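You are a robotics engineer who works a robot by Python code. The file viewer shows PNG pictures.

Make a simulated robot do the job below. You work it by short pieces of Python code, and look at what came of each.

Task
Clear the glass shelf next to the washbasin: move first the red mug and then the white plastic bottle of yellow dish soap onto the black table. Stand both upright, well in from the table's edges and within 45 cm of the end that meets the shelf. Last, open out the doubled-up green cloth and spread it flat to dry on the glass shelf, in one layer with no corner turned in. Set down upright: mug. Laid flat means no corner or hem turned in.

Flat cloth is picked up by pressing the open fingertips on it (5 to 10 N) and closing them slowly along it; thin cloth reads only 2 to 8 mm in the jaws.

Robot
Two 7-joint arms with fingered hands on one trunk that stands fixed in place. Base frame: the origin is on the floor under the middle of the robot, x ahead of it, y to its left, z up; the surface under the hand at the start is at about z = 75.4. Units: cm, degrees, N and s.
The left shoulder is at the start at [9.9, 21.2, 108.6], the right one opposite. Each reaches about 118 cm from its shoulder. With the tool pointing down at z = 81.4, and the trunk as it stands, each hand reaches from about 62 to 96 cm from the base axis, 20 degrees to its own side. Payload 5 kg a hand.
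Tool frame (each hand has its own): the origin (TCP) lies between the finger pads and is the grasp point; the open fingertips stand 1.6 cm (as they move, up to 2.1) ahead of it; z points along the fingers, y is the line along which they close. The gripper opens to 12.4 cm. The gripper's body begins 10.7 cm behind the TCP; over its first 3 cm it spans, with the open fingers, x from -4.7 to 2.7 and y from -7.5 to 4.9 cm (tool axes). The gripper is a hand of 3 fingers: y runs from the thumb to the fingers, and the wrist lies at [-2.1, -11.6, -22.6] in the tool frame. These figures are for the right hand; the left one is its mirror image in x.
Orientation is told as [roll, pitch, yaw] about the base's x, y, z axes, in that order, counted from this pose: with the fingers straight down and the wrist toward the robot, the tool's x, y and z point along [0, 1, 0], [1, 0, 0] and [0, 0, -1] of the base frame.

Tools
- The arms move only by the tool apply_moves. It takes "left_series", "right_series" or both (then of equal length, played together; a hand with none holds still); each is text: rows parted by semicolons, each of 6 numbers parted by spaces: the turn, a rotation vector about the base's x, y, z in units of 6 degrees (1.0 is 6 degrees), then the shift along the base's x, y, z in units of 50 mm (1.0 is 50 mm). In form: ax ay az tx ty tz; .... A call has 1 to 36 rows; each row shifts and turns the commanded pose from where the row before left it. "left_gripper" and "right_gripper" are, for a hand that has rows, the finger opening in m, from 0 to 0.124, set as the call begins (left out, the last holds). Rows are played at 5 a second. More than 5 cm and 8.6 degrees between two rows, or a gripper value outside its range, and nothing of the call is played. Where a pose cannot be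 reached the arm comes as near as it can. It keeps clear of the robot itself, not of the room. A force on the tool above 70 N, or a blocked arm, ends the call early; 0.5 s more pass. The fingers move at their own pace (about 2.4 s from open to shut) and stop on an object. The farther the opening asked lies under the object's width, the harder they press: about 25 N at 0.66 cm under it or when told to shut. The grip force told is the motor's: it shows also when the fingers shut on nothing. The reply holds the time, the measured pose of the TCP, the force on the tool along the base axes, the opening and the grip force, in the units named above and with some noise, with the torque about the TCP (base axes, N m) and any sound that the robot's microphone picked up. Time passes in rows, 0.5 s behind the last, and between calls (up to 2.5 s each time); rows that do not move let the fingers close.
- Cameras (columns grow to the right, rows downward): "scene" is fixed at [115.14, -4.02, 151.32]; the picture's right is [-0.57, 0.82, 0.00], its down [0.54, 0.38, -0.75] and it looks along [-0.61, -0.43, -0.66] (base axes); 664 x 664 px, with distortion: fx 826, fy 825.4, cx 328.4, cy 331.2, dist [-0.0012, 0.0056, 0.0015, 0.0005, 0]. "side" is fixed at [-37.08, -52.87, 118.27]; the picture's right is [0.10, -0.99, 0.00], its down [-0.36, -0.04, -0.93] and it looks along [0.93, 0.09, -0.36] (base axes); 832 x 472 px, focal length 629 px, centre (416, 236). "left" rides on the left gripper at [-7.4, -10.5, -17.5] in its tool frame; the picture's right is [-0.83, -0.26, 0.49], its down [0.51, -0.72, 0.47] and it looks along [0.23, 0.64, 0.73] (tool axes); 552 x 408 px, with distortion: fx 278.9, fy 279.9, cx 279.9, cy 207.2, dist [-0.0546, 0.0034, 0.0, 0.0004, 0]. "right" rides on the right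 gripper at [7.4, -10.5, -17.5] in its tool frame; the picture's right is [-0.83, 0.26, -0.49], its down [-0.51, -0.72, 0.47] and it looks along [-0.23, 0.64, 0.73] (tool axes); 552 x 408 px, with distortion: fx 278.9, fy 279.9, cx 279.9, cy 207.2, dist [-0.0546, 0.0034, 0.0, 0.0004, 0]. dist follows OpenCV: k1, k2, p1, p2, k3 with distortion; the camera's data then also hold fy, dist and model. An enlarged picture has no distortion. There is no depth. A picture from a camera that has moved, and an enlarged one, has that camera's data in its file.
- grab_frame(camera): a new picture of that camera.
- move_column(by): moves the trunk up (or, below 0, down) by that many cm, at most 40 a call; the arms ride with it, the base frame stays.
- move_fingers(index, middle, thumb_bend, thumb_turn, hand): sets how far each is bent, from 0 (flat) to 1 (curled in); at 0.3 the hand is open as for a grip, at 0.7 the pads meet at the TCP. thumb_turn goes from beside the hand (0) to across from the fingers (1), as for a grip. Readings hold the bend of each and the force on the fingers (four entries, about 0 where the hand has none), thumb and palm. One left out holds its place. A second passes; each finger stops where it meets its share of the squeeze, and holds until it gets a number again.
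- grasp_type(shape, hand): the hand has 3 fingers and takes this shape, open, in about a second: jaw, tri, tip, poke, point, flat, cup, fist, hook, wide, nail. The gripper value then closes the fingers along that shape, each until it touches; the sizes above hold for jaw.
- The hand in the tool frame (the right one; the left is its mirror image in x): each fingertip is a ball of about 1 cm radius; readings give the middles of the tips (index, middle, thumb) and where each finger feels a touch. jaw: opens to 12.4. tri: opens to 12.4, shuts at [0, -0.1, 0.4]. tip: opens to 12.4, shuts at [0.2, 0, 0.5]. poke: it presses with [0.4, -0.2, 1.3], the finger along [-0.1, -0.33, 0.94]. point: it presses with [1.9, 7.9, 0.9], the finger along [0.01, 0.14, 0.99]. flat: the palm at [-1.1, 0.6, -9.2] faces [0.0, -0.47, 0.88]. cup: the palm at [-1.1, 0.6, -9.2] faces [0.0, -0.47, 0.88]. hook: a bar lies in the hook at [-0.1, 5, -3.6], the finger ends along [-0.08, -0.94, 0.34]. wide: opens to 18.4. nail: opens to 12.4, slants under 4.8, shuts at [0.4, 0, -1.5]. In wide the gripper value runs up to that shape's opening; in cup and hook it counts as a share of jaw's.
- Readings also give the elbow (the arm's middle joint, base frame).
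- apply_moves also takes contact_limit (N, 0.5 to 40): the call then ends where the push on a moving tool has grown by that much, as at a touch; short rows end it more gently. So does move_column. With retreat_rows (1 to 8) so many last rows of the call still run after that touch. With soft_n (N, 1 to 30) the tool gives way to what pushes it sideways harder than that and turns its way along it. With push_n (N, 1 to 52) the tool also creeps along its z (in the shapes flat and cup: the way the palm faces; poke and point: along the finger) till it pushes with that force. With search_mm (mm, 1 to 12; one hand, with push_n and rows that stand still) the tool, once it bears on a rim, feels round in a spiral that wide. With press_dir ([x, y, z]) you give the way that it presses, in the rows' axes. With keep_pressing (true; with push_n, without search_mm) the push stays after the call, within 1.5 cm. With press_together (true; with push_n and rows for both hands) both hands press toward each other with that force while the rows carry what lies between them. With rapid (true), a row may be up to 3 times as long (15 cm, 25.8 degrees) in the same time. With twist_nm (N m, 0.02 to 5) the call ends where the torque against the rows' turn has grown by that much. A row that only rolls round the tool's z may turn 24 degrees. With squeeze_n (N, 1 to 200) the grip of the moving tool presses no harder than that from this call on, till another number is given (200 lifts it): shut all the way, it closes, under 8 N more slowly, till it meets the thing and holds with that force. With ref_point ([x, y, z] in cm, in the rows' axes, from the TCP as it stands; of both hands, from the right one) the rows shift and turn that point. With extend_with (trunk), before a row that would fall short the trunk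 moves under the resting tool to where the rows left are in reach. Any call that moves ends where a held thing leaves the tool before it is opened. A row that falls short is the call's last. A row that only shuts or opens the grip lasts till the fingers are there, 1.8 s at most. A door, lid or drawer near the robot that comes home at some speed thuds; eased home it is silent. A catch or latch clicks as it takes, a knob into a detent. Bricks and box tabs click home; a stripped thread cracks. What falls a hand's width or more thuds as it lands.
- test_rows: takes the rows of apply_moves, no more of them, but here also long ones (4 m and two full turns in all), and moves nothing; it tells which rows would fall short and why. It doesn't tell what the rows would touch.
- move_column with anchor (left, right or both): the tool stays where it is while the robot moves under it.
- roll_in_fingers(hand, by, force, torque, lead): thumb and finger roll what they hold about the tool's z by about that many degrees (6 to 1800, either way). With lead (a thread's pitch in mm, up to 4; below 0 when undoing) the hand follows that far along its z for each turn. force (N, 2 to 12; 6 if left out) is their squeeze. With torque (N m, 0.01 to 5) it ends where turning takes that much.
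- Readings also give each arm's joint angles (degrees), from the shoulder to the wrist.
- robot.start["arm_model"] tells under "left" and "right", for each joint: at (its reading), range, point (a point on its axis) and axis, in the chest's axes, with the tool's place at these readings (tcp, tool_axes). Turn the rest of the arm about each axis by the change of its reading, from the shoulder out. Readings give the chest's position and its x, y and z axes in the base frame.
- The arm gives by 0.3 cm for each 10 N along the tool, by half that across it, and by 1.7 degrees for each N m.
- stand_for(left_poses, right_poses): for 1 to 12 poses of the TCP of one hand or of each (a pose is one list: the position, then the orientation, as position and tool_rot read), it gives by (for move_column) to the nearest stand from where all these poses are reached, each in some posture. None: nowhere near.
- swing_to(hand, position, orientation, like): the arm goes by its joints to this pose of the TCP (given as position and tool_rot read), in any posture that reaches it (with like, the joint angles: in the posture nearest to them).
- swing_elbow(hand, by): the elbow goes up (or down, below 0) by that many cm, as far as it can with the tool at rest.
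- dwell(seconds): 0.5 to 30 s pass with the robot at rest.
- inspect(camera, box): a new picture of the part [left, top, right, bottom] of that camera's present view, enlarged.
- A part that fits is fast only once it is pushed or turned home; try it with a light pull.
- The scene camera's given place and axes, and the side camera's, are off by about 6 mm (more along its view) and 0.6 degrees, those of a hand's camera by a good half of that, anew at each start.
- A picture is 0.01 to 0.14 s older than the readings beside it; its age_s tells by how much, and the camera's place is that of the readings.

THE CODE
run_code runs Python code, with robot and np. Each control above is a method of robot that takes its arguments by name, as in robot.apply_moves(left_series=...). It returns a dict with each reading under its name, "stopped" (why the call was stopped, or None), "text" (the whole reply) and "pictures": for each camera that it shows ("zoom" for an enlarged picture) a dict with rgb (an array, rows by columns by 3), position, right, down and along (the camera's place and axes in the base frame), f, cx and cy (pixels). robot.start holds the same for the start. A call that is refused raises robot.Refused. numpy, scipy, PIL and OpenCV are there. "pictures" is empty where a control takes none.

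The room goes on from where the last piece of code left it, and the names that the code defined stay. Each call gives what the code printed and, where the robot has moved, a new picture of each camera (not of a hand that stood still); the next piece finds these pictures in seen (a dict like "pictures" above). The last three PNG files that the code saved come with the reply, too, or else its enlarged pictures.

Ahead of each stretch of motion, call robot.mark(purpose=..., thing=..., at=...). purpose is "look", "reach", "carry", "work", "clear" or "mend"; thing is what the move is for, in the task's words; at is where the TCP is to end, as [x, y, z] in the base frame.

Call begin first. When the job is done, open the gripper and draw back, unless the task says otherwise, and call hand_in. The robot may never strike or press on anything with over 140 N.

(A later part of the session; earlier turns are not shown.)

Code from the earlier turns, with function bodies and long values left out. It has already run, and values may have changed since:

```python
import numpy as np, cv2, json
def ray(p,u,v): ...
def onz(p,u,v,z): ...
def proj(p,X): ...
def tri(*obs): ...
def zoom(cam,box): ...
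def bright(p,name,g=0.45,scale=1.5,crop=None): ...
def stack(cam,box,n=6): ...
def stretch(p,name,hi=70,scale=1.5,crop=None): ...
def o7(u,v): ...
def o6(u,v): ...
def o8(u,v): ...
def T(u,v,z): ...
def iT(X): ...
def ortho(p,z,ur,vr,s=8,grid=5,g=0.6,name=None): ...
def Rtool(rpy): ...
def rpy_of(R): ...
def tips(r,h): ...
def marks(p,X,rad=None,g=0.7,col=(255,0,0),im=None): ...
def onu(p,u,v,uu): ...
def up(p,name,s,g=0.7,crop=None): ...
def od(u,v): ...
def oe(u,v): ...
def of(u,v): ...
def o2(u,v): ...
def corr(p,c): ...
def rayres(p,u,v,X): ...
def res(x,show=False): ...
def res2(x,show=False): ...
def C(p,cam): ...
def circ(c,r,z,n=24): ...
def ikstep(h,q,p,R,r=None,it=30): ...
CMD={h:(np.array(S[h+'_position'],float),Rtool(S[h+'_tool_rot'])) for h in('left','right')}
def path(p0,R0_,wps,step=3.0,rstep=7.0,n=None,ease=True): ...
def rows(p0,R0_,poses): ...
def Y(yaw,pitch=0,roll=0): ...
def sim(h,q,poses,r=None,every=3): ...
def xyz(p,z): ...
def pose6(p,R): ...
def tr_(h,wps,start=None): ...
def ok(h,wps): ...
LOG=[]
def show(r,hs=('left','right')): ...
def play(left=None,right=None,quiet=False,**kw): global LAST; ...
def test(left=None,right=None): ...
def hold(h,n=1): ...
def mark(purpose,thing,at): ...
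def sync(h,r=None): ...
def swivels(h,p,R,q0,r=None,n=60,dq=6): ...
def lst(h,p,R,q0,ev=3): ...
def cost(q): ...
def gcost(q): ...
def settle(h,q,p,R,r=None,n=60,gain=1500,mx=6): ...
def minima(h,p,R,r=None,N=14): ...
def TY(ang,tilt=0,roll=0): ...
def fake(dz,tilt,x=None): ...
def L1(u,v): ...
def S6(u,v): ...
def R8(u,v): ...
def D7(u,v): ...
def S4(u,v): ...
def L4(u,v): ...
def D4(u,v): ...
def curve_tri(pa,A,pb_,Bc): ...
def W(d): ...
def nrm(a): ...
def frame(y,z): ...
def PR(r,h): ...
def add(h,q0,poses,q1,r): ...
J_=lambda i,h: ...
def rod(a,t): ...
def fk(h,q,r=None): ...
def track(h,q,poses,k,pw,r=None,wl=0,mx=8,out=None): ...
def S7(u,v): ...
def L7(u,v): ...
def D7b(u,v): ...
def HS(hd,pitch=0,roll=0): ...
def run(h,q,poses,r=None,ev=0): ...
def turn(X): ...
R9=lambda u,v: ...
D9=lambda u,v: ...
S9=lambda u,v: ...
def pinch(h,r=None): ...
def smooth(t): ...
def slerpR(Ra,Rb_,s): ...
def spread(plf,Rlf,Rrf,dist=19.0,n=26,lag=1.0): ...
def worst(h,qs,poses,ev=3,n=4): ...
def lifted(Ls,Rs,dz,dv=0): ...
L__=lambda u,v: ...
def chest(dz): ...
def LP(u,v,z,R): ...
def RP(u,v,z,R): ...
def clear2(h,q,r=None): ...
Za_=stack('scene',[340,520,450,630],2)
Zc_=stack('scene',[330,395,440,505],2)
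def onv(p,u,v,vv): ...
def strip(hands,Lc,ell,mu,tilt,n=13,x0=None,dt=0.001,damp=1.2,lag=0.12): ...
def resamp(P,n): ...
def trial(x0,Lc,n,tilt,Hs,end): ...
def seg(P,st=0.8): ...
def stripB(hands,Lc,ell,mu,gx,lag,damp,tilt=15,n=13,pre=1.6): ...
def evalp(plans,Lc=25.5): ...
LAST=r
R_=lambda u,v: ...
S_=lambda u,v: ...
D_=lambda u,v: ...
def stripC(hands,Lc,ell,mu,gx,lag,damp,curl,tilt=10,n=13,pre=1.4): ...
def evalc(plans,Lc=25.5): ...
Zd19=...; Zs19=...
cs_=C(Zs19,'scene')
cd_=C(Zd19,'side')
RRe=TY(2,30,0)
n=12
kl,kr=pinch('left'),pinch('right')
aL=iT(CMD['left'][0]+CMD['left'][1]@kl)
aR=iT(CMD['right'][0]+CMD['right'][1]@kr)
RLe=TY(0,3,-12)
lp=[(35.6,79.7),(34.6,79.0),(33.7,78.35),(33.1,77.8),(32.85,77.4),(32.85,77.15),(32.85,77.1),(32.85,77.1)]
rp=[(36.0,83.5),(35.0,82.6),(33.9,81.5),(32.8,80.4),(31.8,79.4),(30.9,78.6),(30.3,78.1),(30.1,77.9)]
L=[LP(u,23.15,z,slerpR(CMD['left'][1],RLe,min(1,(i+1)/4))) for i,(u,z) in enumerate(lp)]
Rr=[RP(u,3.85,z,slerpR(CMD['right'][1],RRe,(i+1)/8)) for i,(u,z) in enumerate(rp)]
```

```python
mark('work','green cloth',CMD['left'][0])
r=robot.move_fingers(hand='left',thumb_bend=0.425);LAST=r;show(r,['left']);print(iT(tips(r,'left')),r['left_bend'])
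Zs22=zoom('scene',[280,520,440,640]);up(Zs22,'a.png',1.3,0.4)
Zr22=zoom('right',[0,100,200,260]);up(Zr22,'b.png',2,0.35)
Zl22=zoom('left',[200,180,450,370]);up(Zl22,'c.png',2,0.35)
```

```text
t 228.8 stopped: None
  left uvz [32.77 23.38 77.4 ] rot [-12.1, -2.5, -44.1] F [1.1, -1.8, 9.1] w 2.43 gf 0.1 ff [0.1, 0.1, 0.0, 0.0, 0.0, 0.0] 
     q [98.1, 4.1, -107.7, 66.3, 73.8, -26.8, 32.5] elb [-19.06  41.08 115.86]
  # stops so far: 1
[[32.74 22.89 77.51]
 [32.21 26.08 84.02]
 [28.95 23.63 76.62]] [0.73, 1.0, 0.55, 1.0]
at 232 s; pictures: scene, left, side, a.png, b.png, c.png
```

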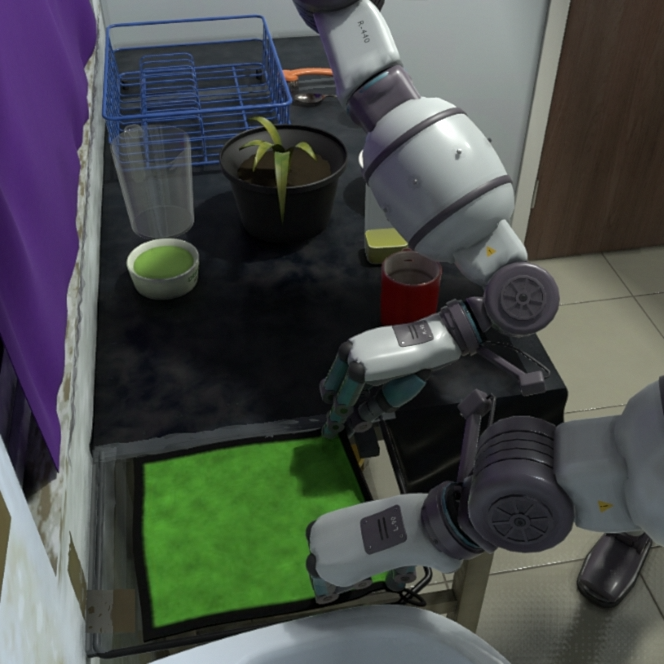

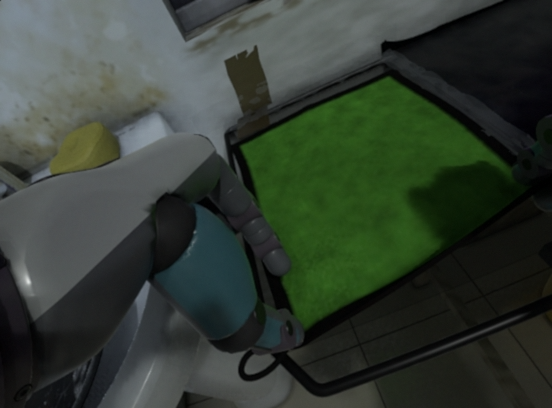

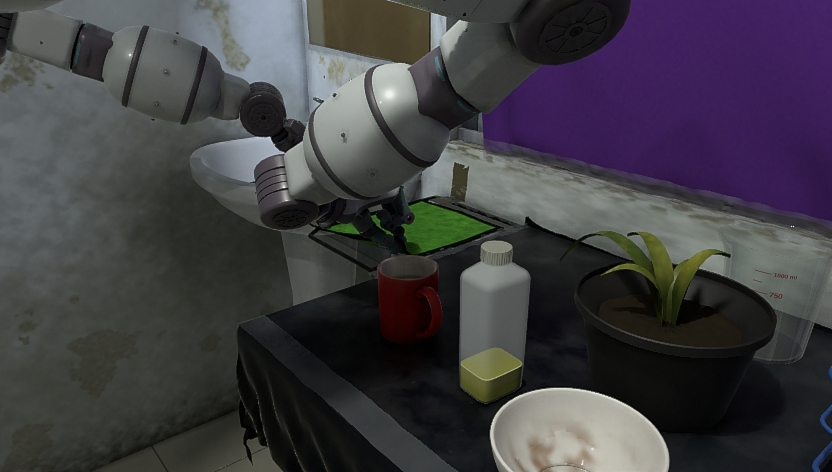

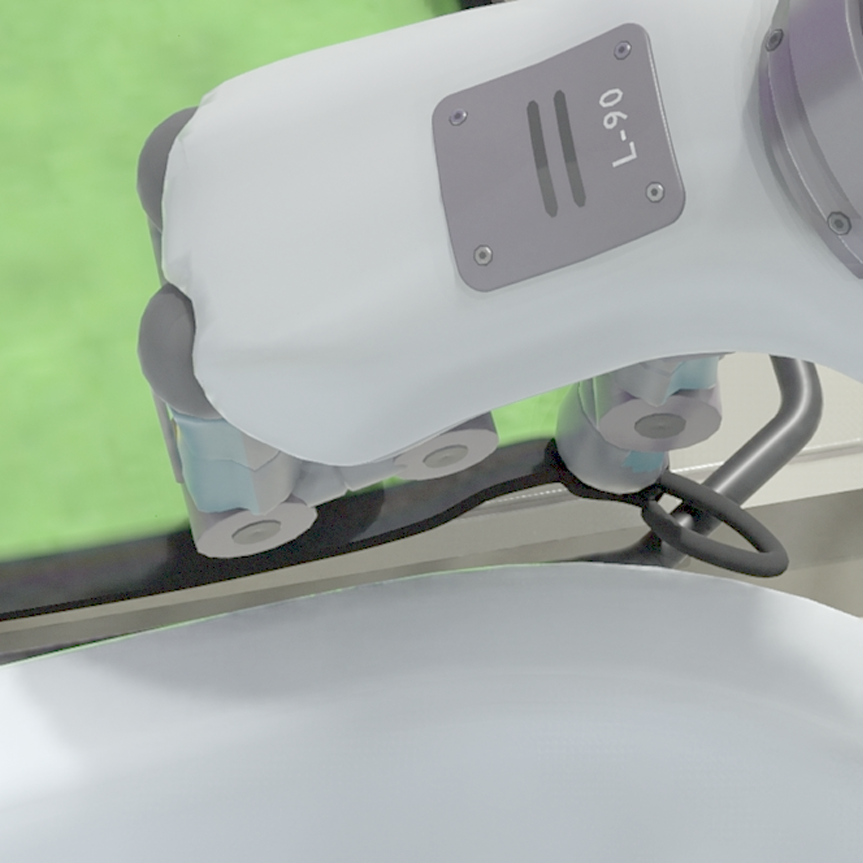

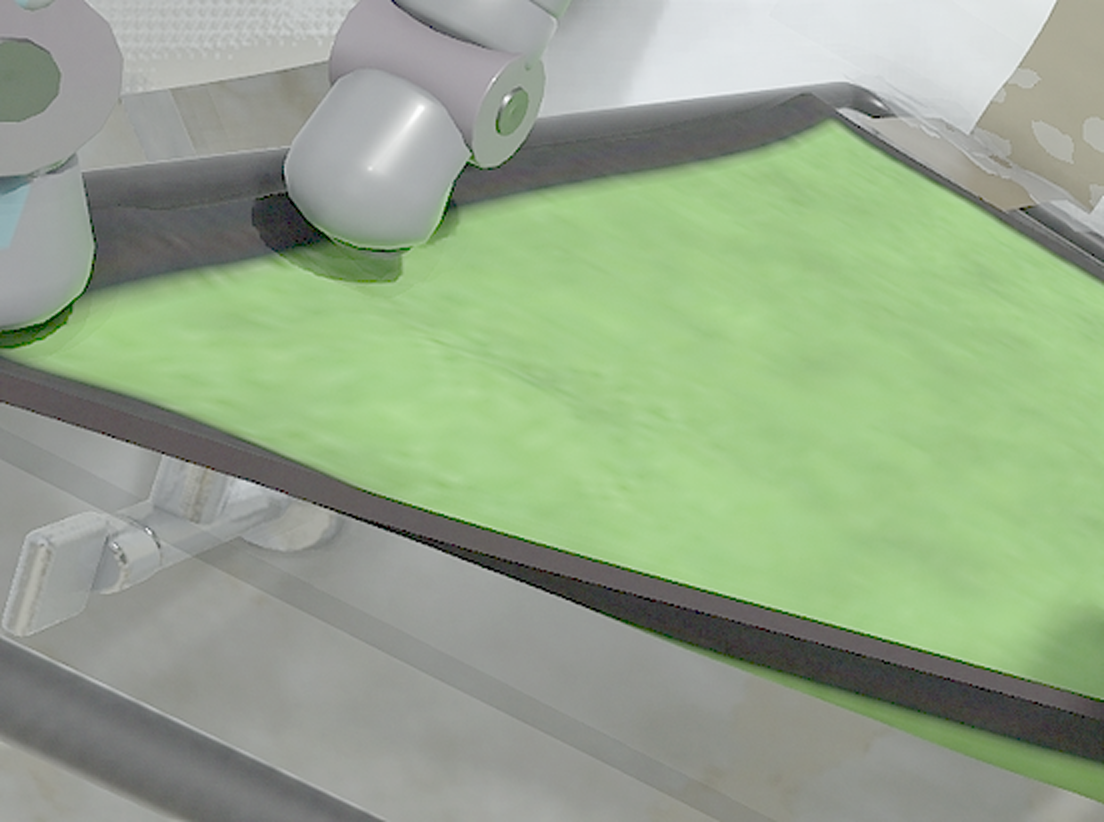

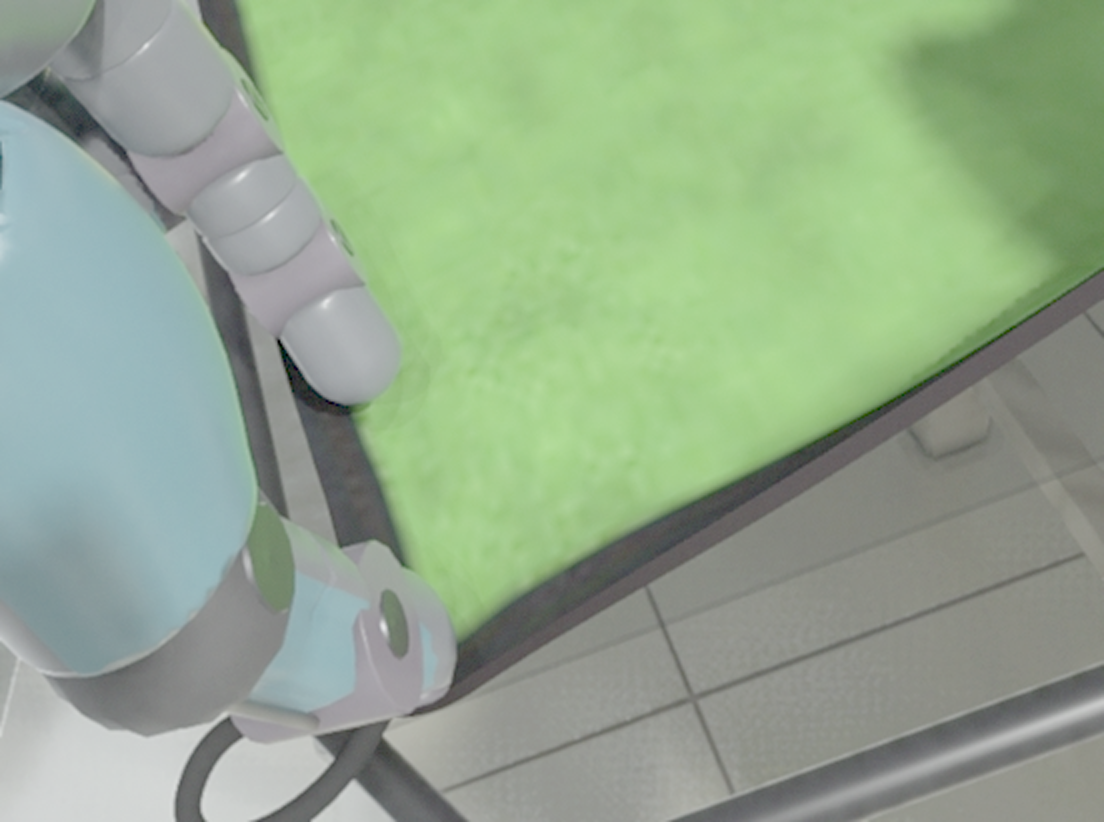

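```python
sync('right');p,R=CMD['right']
Rr=[(p,R),(p+W([-0.1,0,0.1]),R),(p+W([-0.6,-0.1,0.35]),R),(p+W([-1.5,-0.2,0.8]),R),(p+W([-2.6,-0.3,1.6]),R),(p+W([-3.4,-0.4,3.0]),R),(p+W([-3.8,-0.4,5.0]),R),(p+W([-3.8,-0.4,7.0]),R)]
print(run('right',LAST['right_joint angles'],Rr)[1:])
if test(right=Rr):
    mark('clear','green cloth',Rr[-1][0])
    r=play(right=Rr,right_gripper=0.02)
    Zs23=zoom('scene',[110,380,440,664]);up(Zs23,'a.png',1.4,0.4)
    Zd23=zoom('side',[310,160,540,290]);up(Zd23,'b.png',1.5,0.4)
    Zl23=zoom('left',[200,50,552,380]);up(Zl23,'c.png',2,0.35)
```

```text
((np.float64(8.6), 'mug'), np.float64(1.1284423619307984e-09))
every row is in reach
t 238.8 stopped: None
  right uvz [26.07  3.51 85.58] rot [0.0, -29.9, -43.1] F [0.0, 0.2, -0.3] w 2.03 gf 0.1 ff [0.1, 0.1, 0.1, 0.0, 0.0, 0.0] 
     q [97.5, 61.6, -119.8, 129.8, -0.1, -105.3, 127.9] elb [ 24.34 -33.05 120.7 ]
  # right joints allow a turn about the tool's z of: [20.0, -320.0]
  # stops so far: 1
at 239 s; pictures: scene, right, side, a.png, b.png, c.png
```

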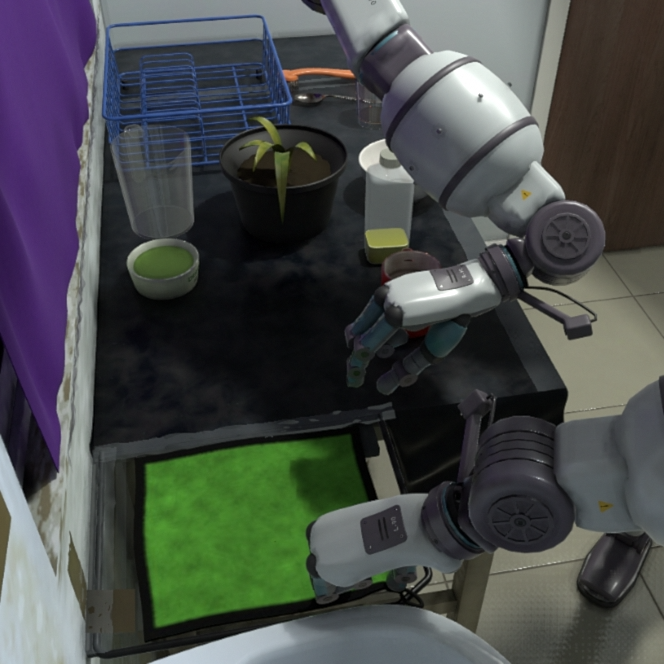

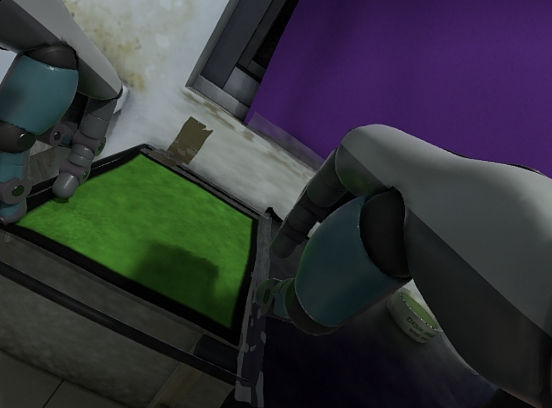

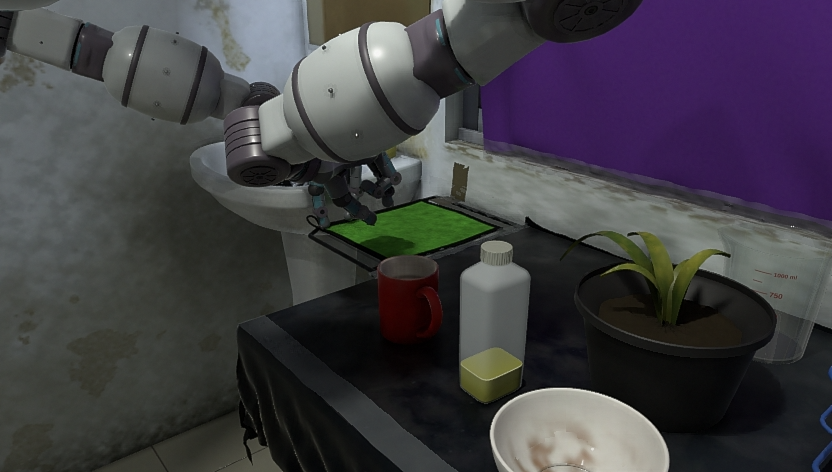

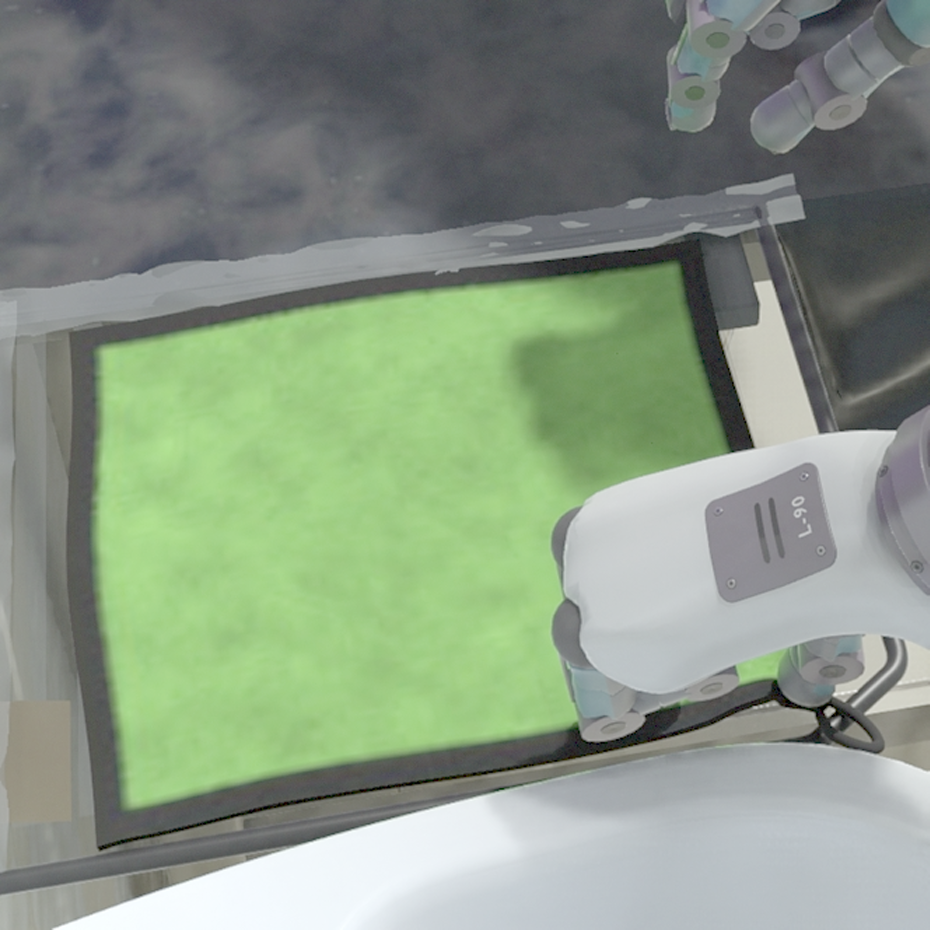

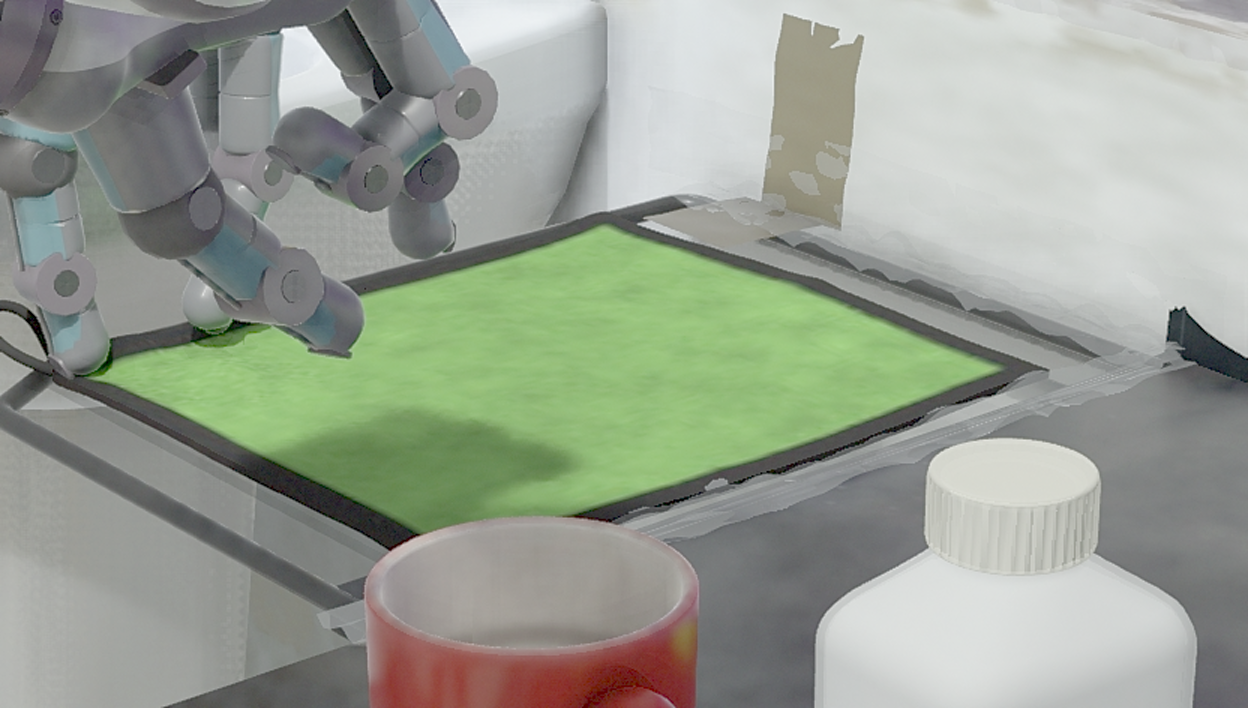

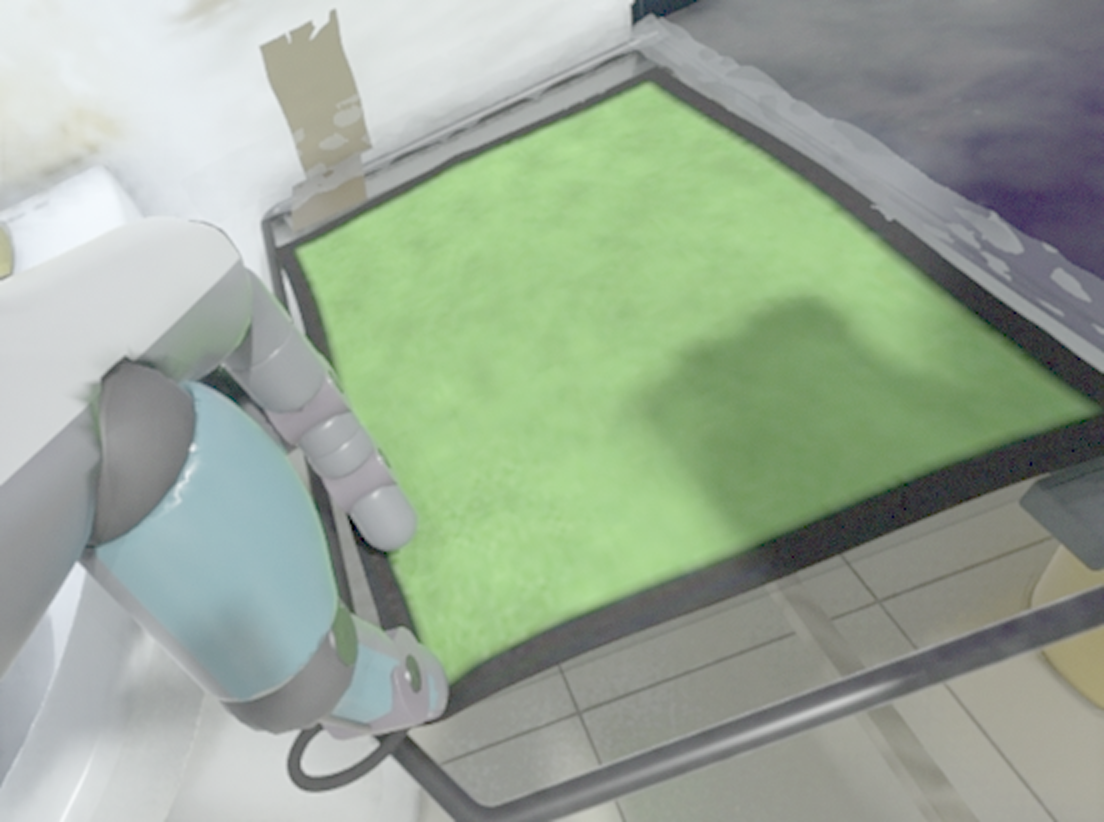

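```python
mark('clear','green cloth',T(24,22,99))
r=robot.move_fingers(hand='left',thumb_bend=0.55);LAST=r;print(iT(tips(r,'left')),r['left_force']);sync('left');sync('right')
p,R=CMD['left']
r=play(left=[(p+np.array([0,0,d]),R) for d in(0.8,2.0,3.6,5.2)]);sync('left')
L=path(*CMD['left'],[(T(29,23,91),TY(0,3,-8)),(T(20,24,101),TY(0,5,0))],n=12)
Rr=path(*CMD['right'],[(T(27,1,93),TY(5,15,0)),(T(28,-4,102),TY(12,3,0))],n=12)
cR=run('right',LAST['right_joint angles'],Rr,ev=4)[1:];cL=run('left',LAST['left_joint angles'],L)[1:];print(cR,cL)
if cR[0][0]>6 and test(left=L,right=Rr):
    r=play(left=L,right=Rr,left_gripper=0.1,right_gripper=0.1)
Zs24=zoom('scene',[80,390,440,664]);up(Zs24,'a.png',1.4,0.5)
Zd24=zoom('side',[290,170,560,300]);up(Zd24,'b.png',1.5,0.45)
```

```text
[[32.6  22.99 77.39]
 [32.09 26.18 83.91]
 [29.17 23.64 76.75]] [-1.4, -0.4, 7.2]
t 240.7 stopped: stopped in row 3 (left hand): the held thing left the tool; the commanded pose is now the measured one
  left uvz [32.71 23.46 78.05] rot [-12.2, -2.8, -44.2] F [-0.1, 0.3, 0.0] w 2.0 gf 0.1 ff [0.0, 0.0, 0.0, 0.1, 0.0, 0.1] 
     q [98.1, 4.7, -107.0, 67.2, 72.8, -27.2, 33.1] elb [-19.35  41.37 115.76]
  # left joints allow a turn about the tool's z of: [0.0, -110.0]
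  # stops so far: 1
  # stopped in row 3 (left hand): the held thing left the tool; the commanded pose is now the measured one
      0 [  98.   64. -118.  131.    2. -103.  125.] [ 24. -35. 121.] 13.5 bottle
      4 [ 103.   75. -109.  136.   17.  -92.  113.] [ 21. -43. 125.] 17.5 bottle
      8 [ 109.   85. -102.  138.   34.  -83.   96.] [ 17. -50. 128.] 22.2 bottle
      11 [112.  90. -98. 138.  44. -80.  86.] [ 15. -53. 128.] 24.7 bottle
((np.float64(13.5), 'bottle'), np.float64(5.850721356801217e-08)) ((np.float64(5.0), 'basin'), np.float64(1.0067403226965461e-07))
every row is in reach
t 243.7 stopped: None
  left uvz [ 19.93  24.02 100.7 ] rot [0.1, -4.9, -44.9] F [-0.6, 0.6, -0.8] w 10.15 gf 0.0 ff [0.0, 0.1, 0.0, 0.1, 0.1, 0.0] 
     q [117.9, 20.9, -104.2, 106.0, 56.6, -47.8, 56.6] elb [-28.99  50.66 132.48]
  right uvz [ 27.99  -3.98 102.05] rot [0.2, -3.2, -32.9] F [0.2, -0.5, 1.0] w 10.03 gf 0.1 ff [0.1, 0.0, 0.0, 0.0, 0.0, 0.0] 
     q [117.3, 90.2, -102.8, 137.7, 43.7, -79.7, 86.5] elb [ 14.69 -52.96 128.27]
  # left joints allow a turn about the tool's z of: [200.0, -130.0]
  # right joints allow a turn about the tool's z of: [80.0, -250.0]
  # stops so far: 1
at 244 s; pictures: scene, right, left, side, a.png, b.png
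```

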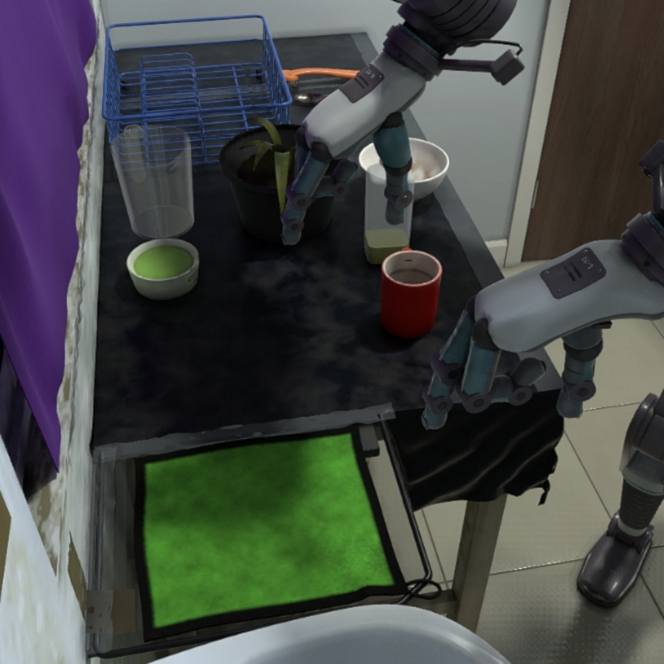

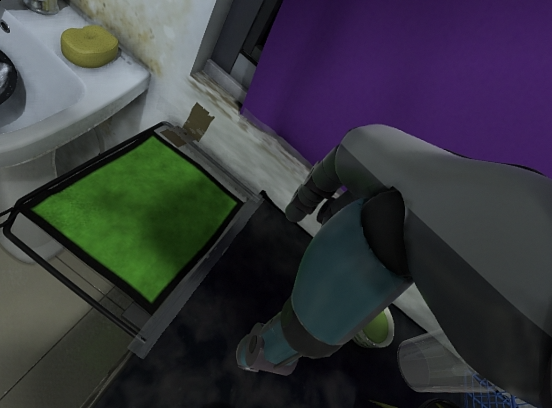

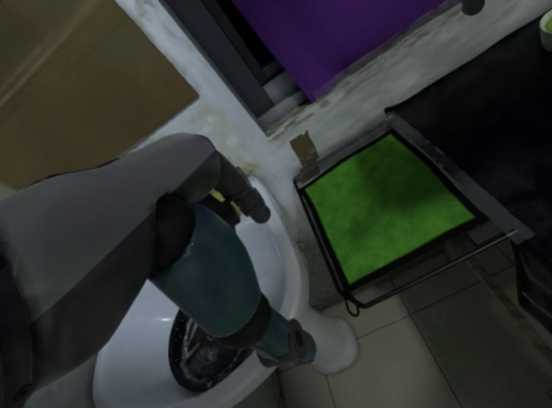

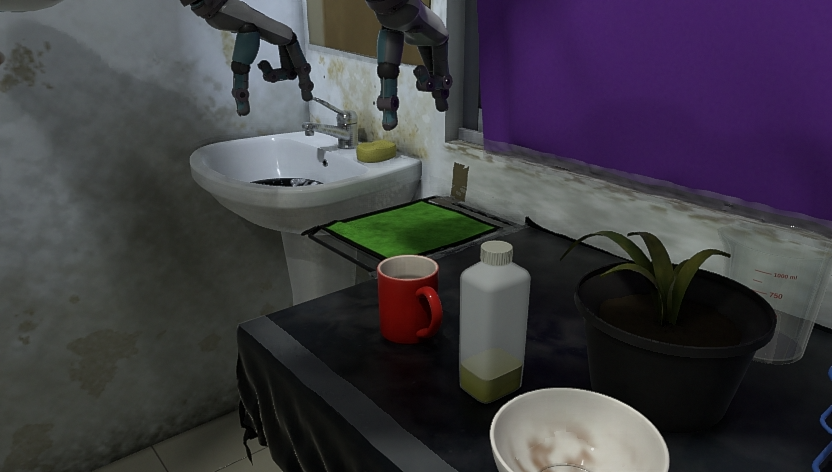

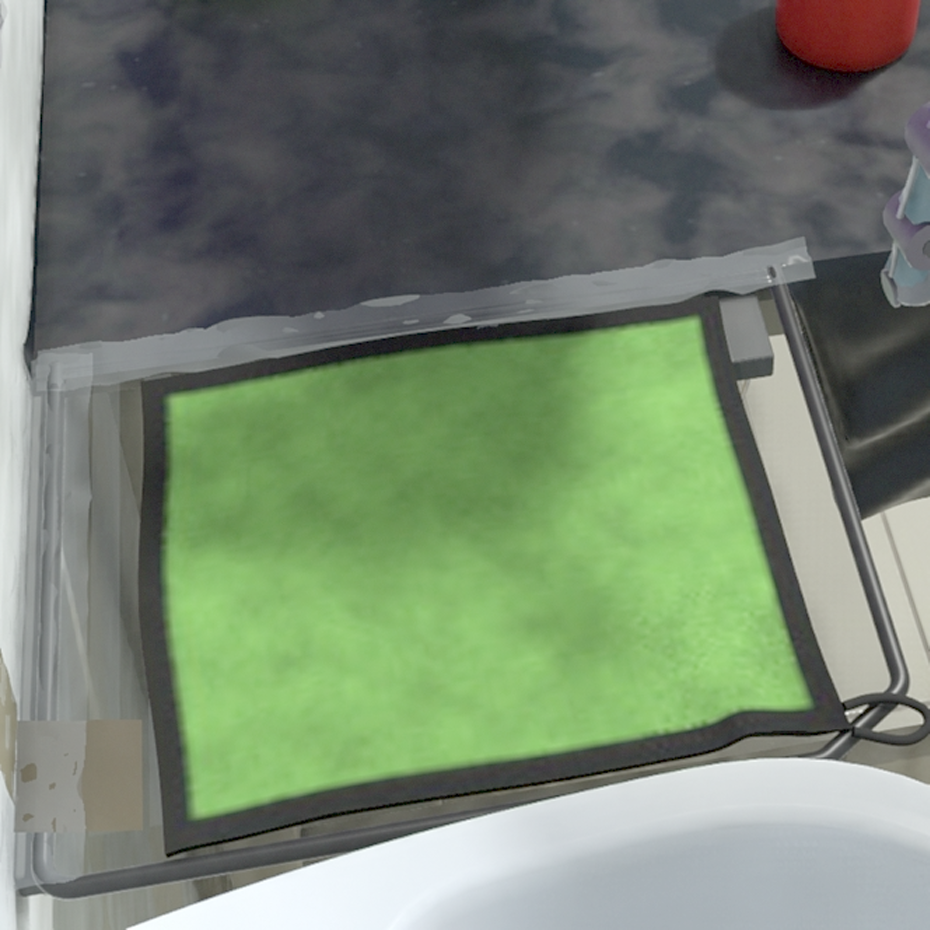

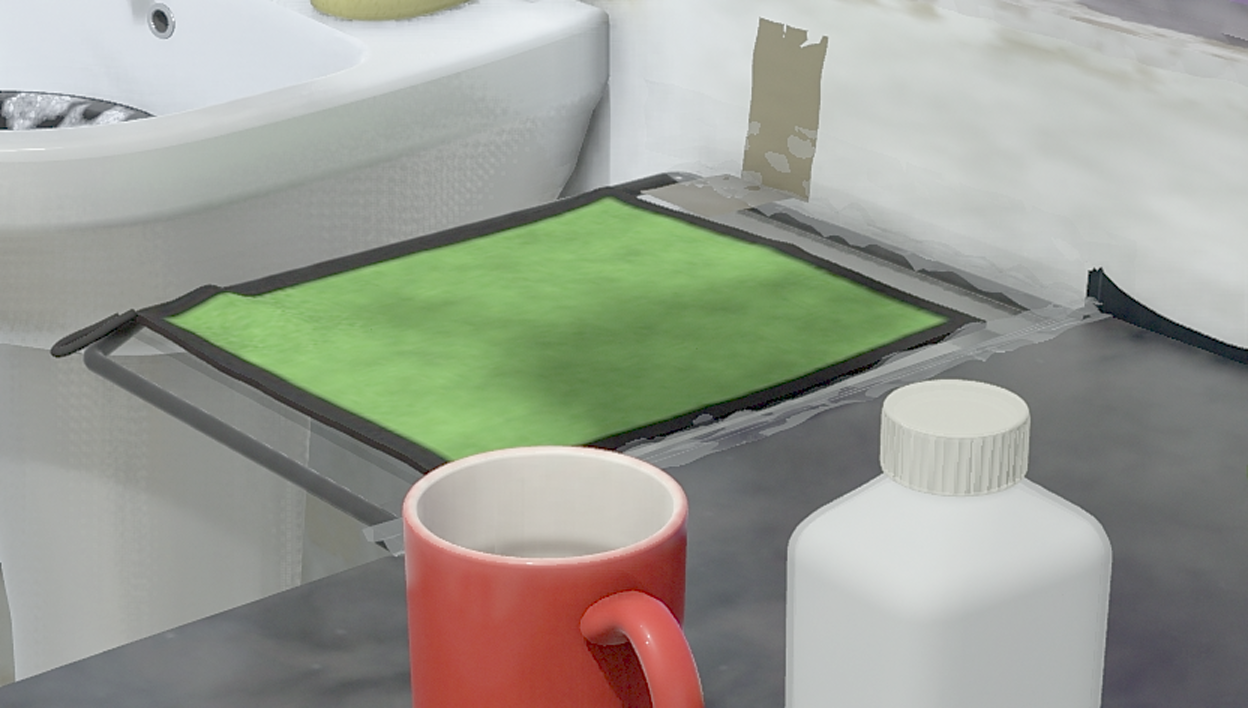

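```python
from PIL import Image
ps = robot.grab_frame(camera="scene")["pictures"]["scene"]
pd = robot.grab_frame(camera="side")["pictures"]["side"]
Image.fromarray(np.asarray(ps["rgb"]).astype(np.uint8)).resize((1100,1100), Image.LANCZOS).save("final_scene.png")
Image.fromarray(np.asarray(pd["rgb"]).astype(np.uint8)).resize((1331,755), Image.LANCZOS).save("final_side.png")
```

```text
at 244 s; pictures: final_scene.png, final_side.png
```

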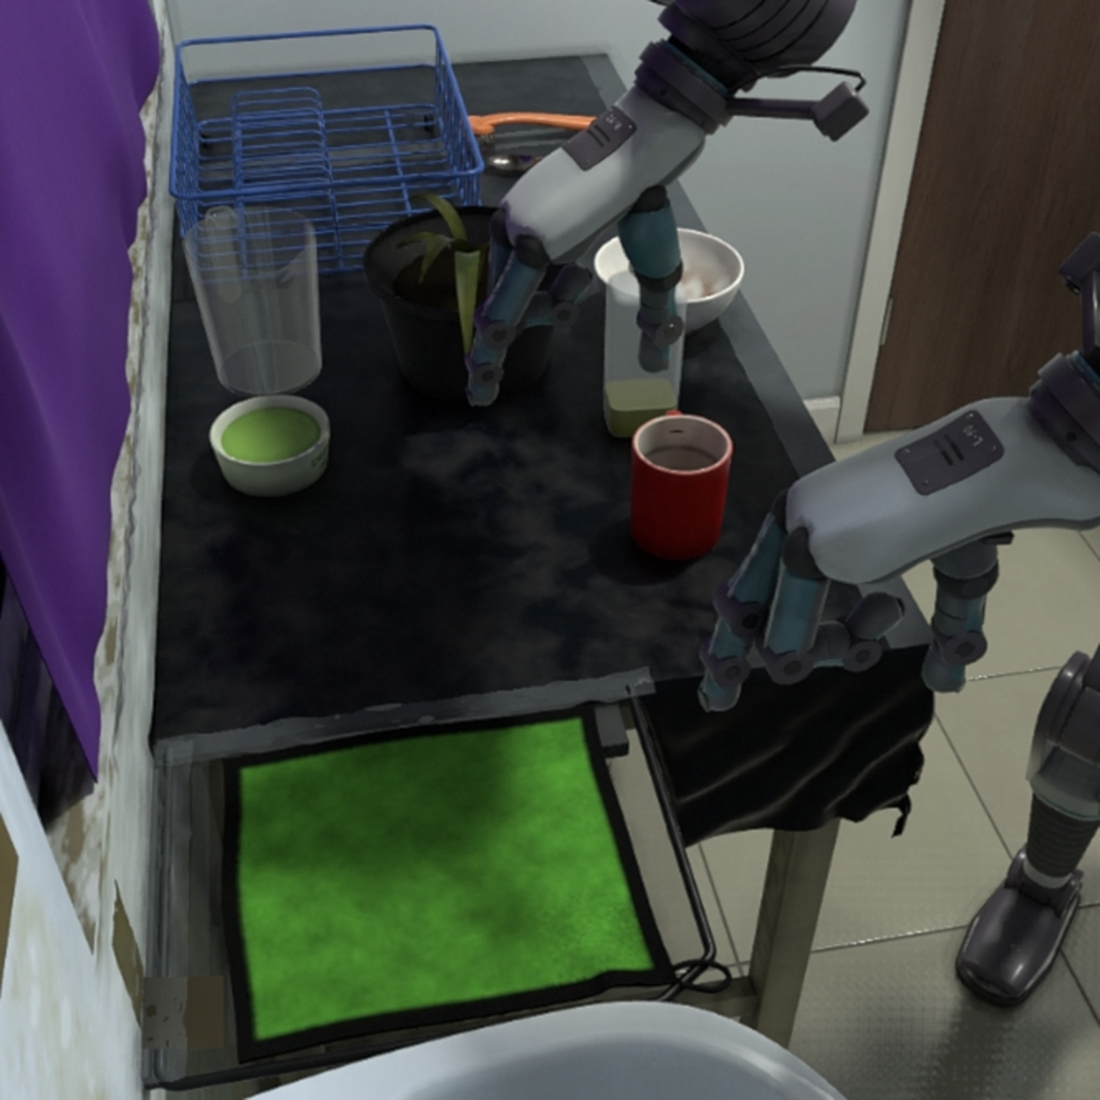

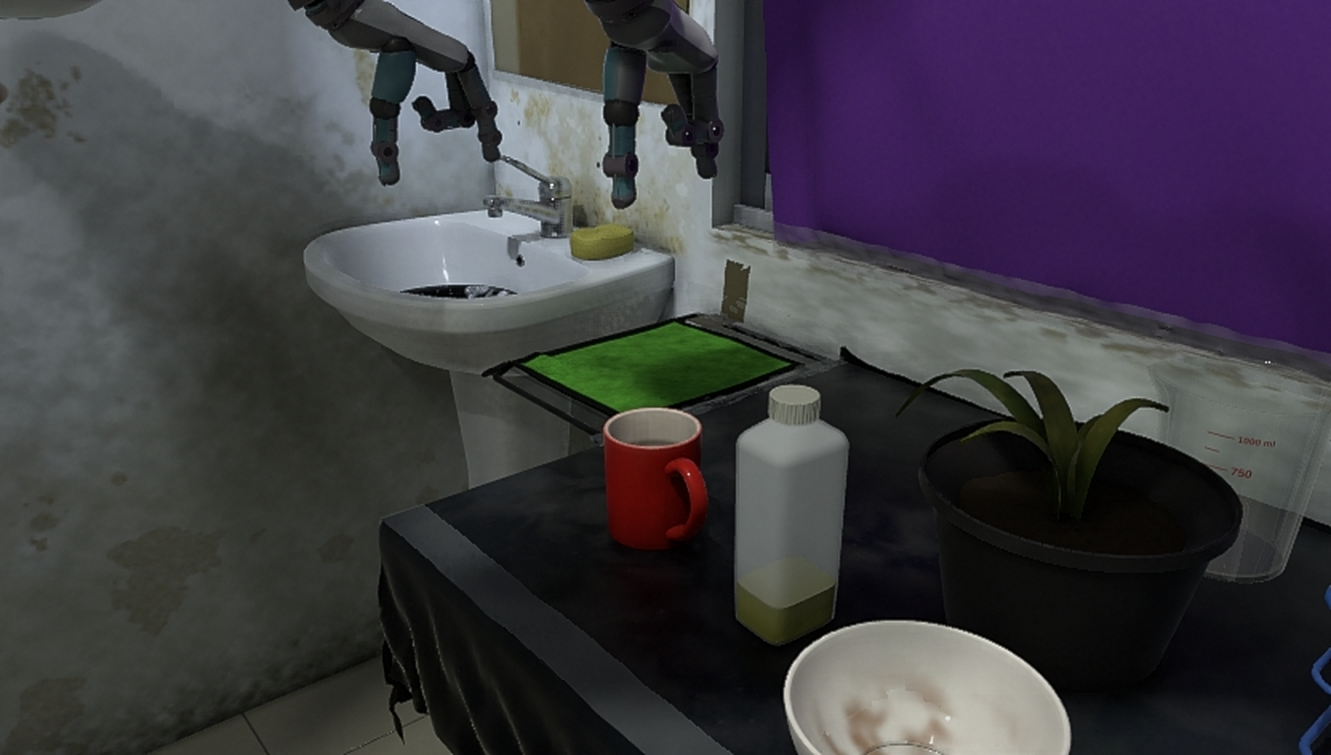

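```python
za = robot.inspect(camera="side", box=[295,185,435,265])["pictures"]["zoom"]
zb = robot.inspect(camera="scene", box=[320,520,450,630])["pictures"]["zoom"]
zc = robot.inspect(camera="scene", box=[110,390,450,660])["pictures"]["zoom"]
def sv(p,n,w,g=0.65):
    a=(np.asarray(p["rgb"]).astype(float)/255)**g*255
    im=Image.fromarray(a.astype(np.uint8)); im=im.resize((w,int(w*im.size[1]/im.size[0])),Image.LANCZOS); im.save(n)
sv(za,"fa.png",1200); sv(zb,"fb.png",1000); sv(zc,"fc.png",1100)
```

```text
at 244 s; pictures: fa.png, fb.png, fc.png
```

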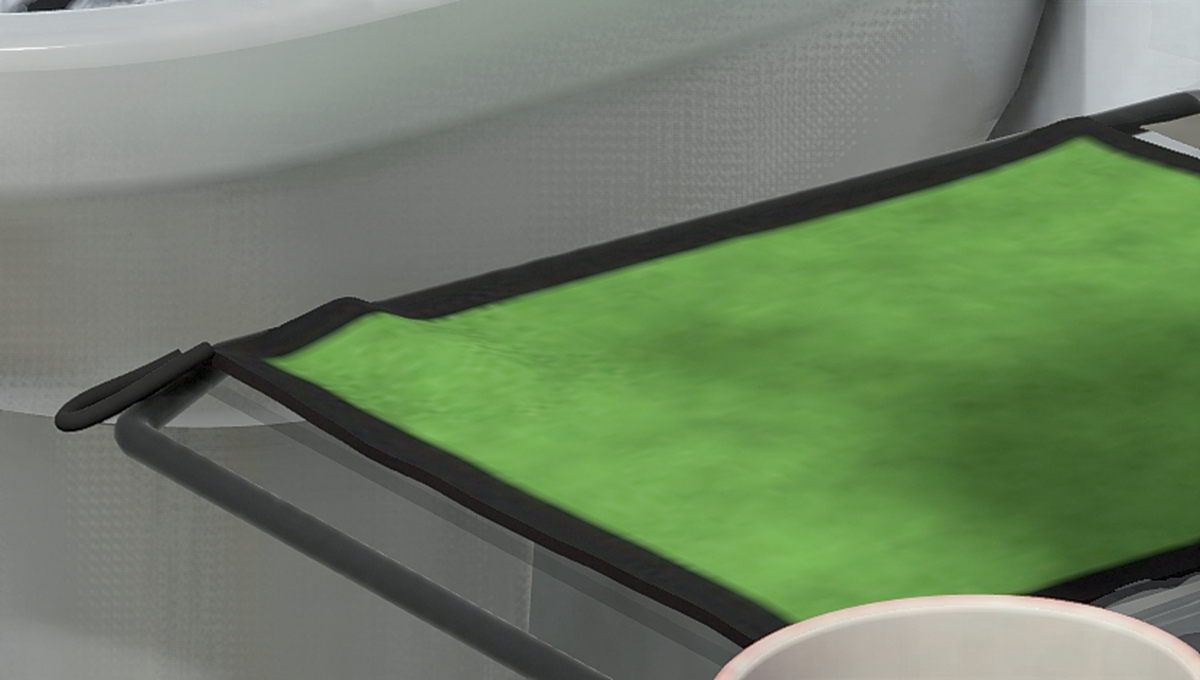

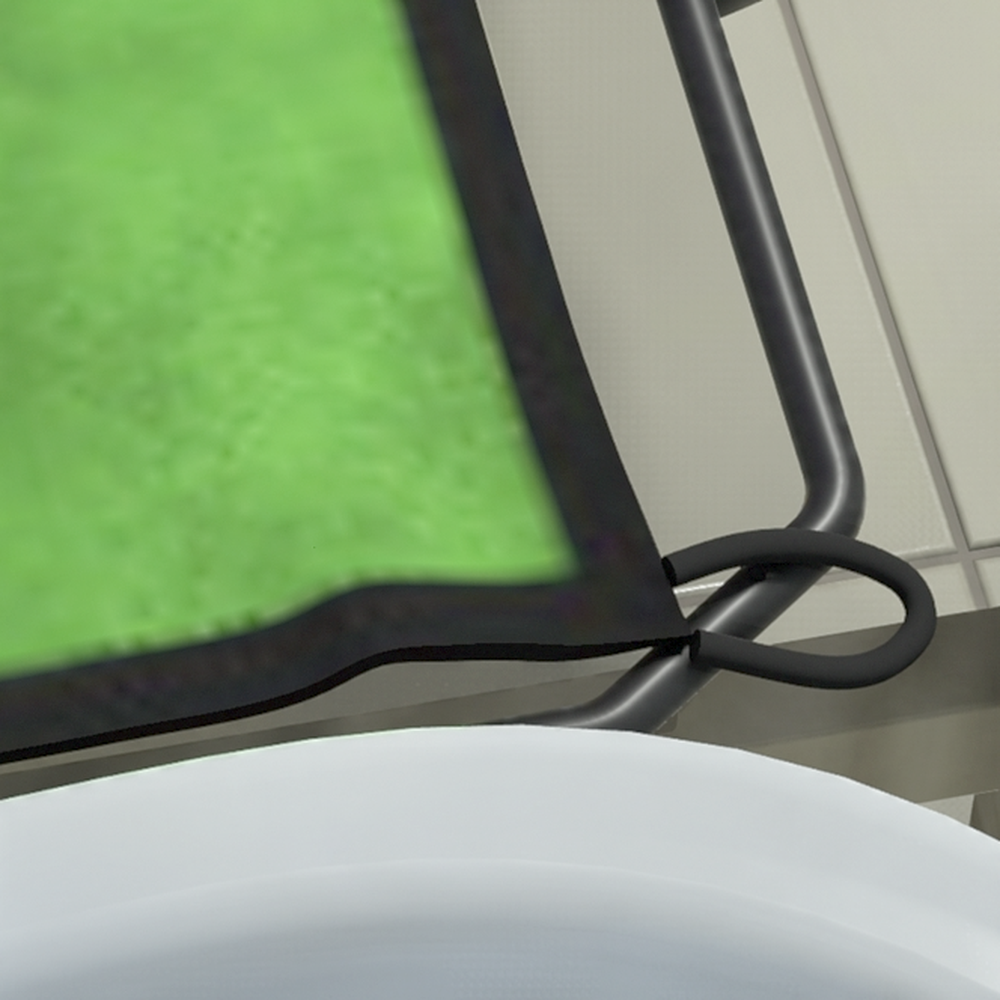

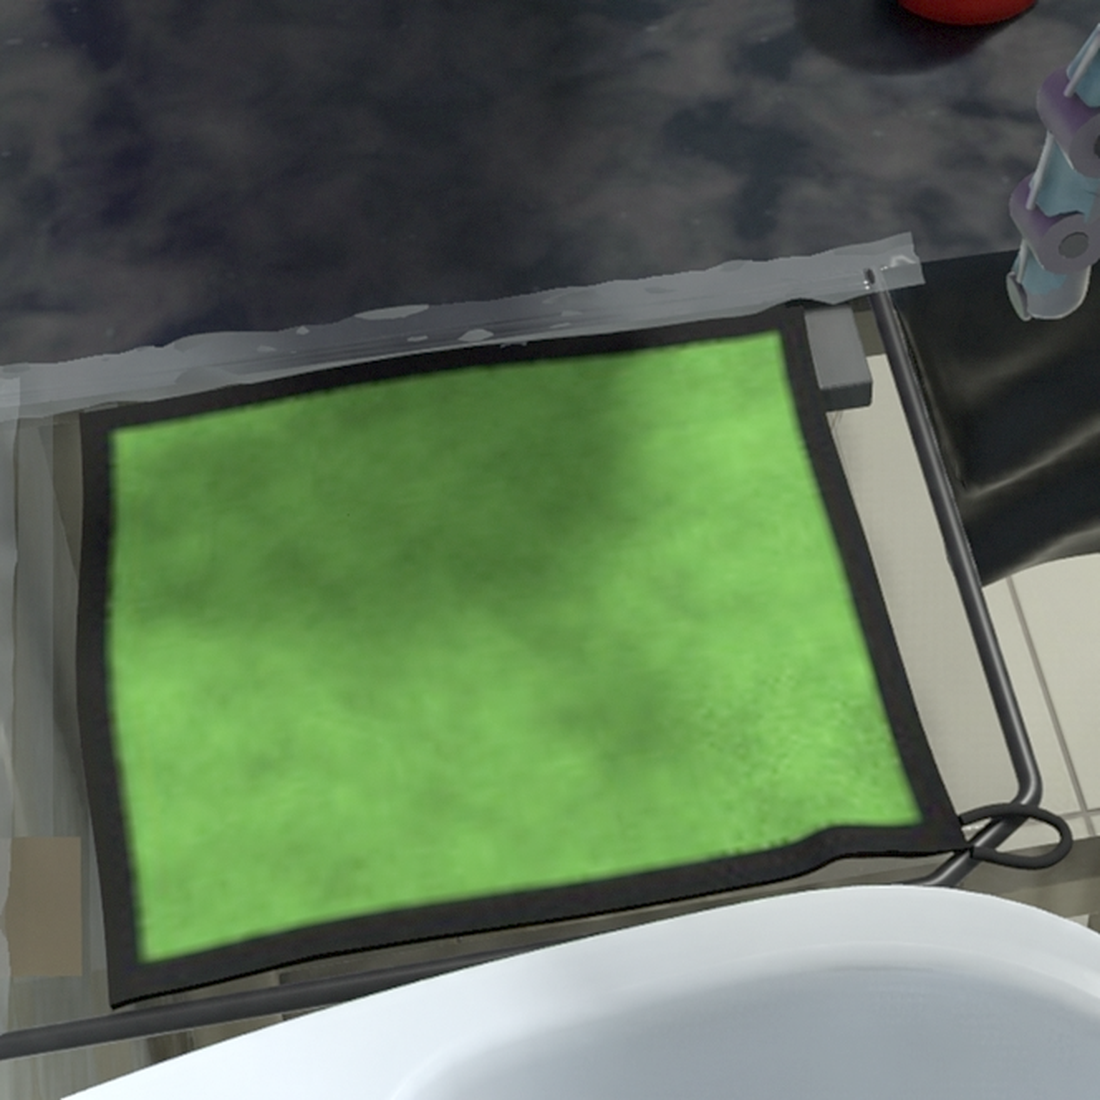

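Request:
hand_in()

```text
Handed in.
```

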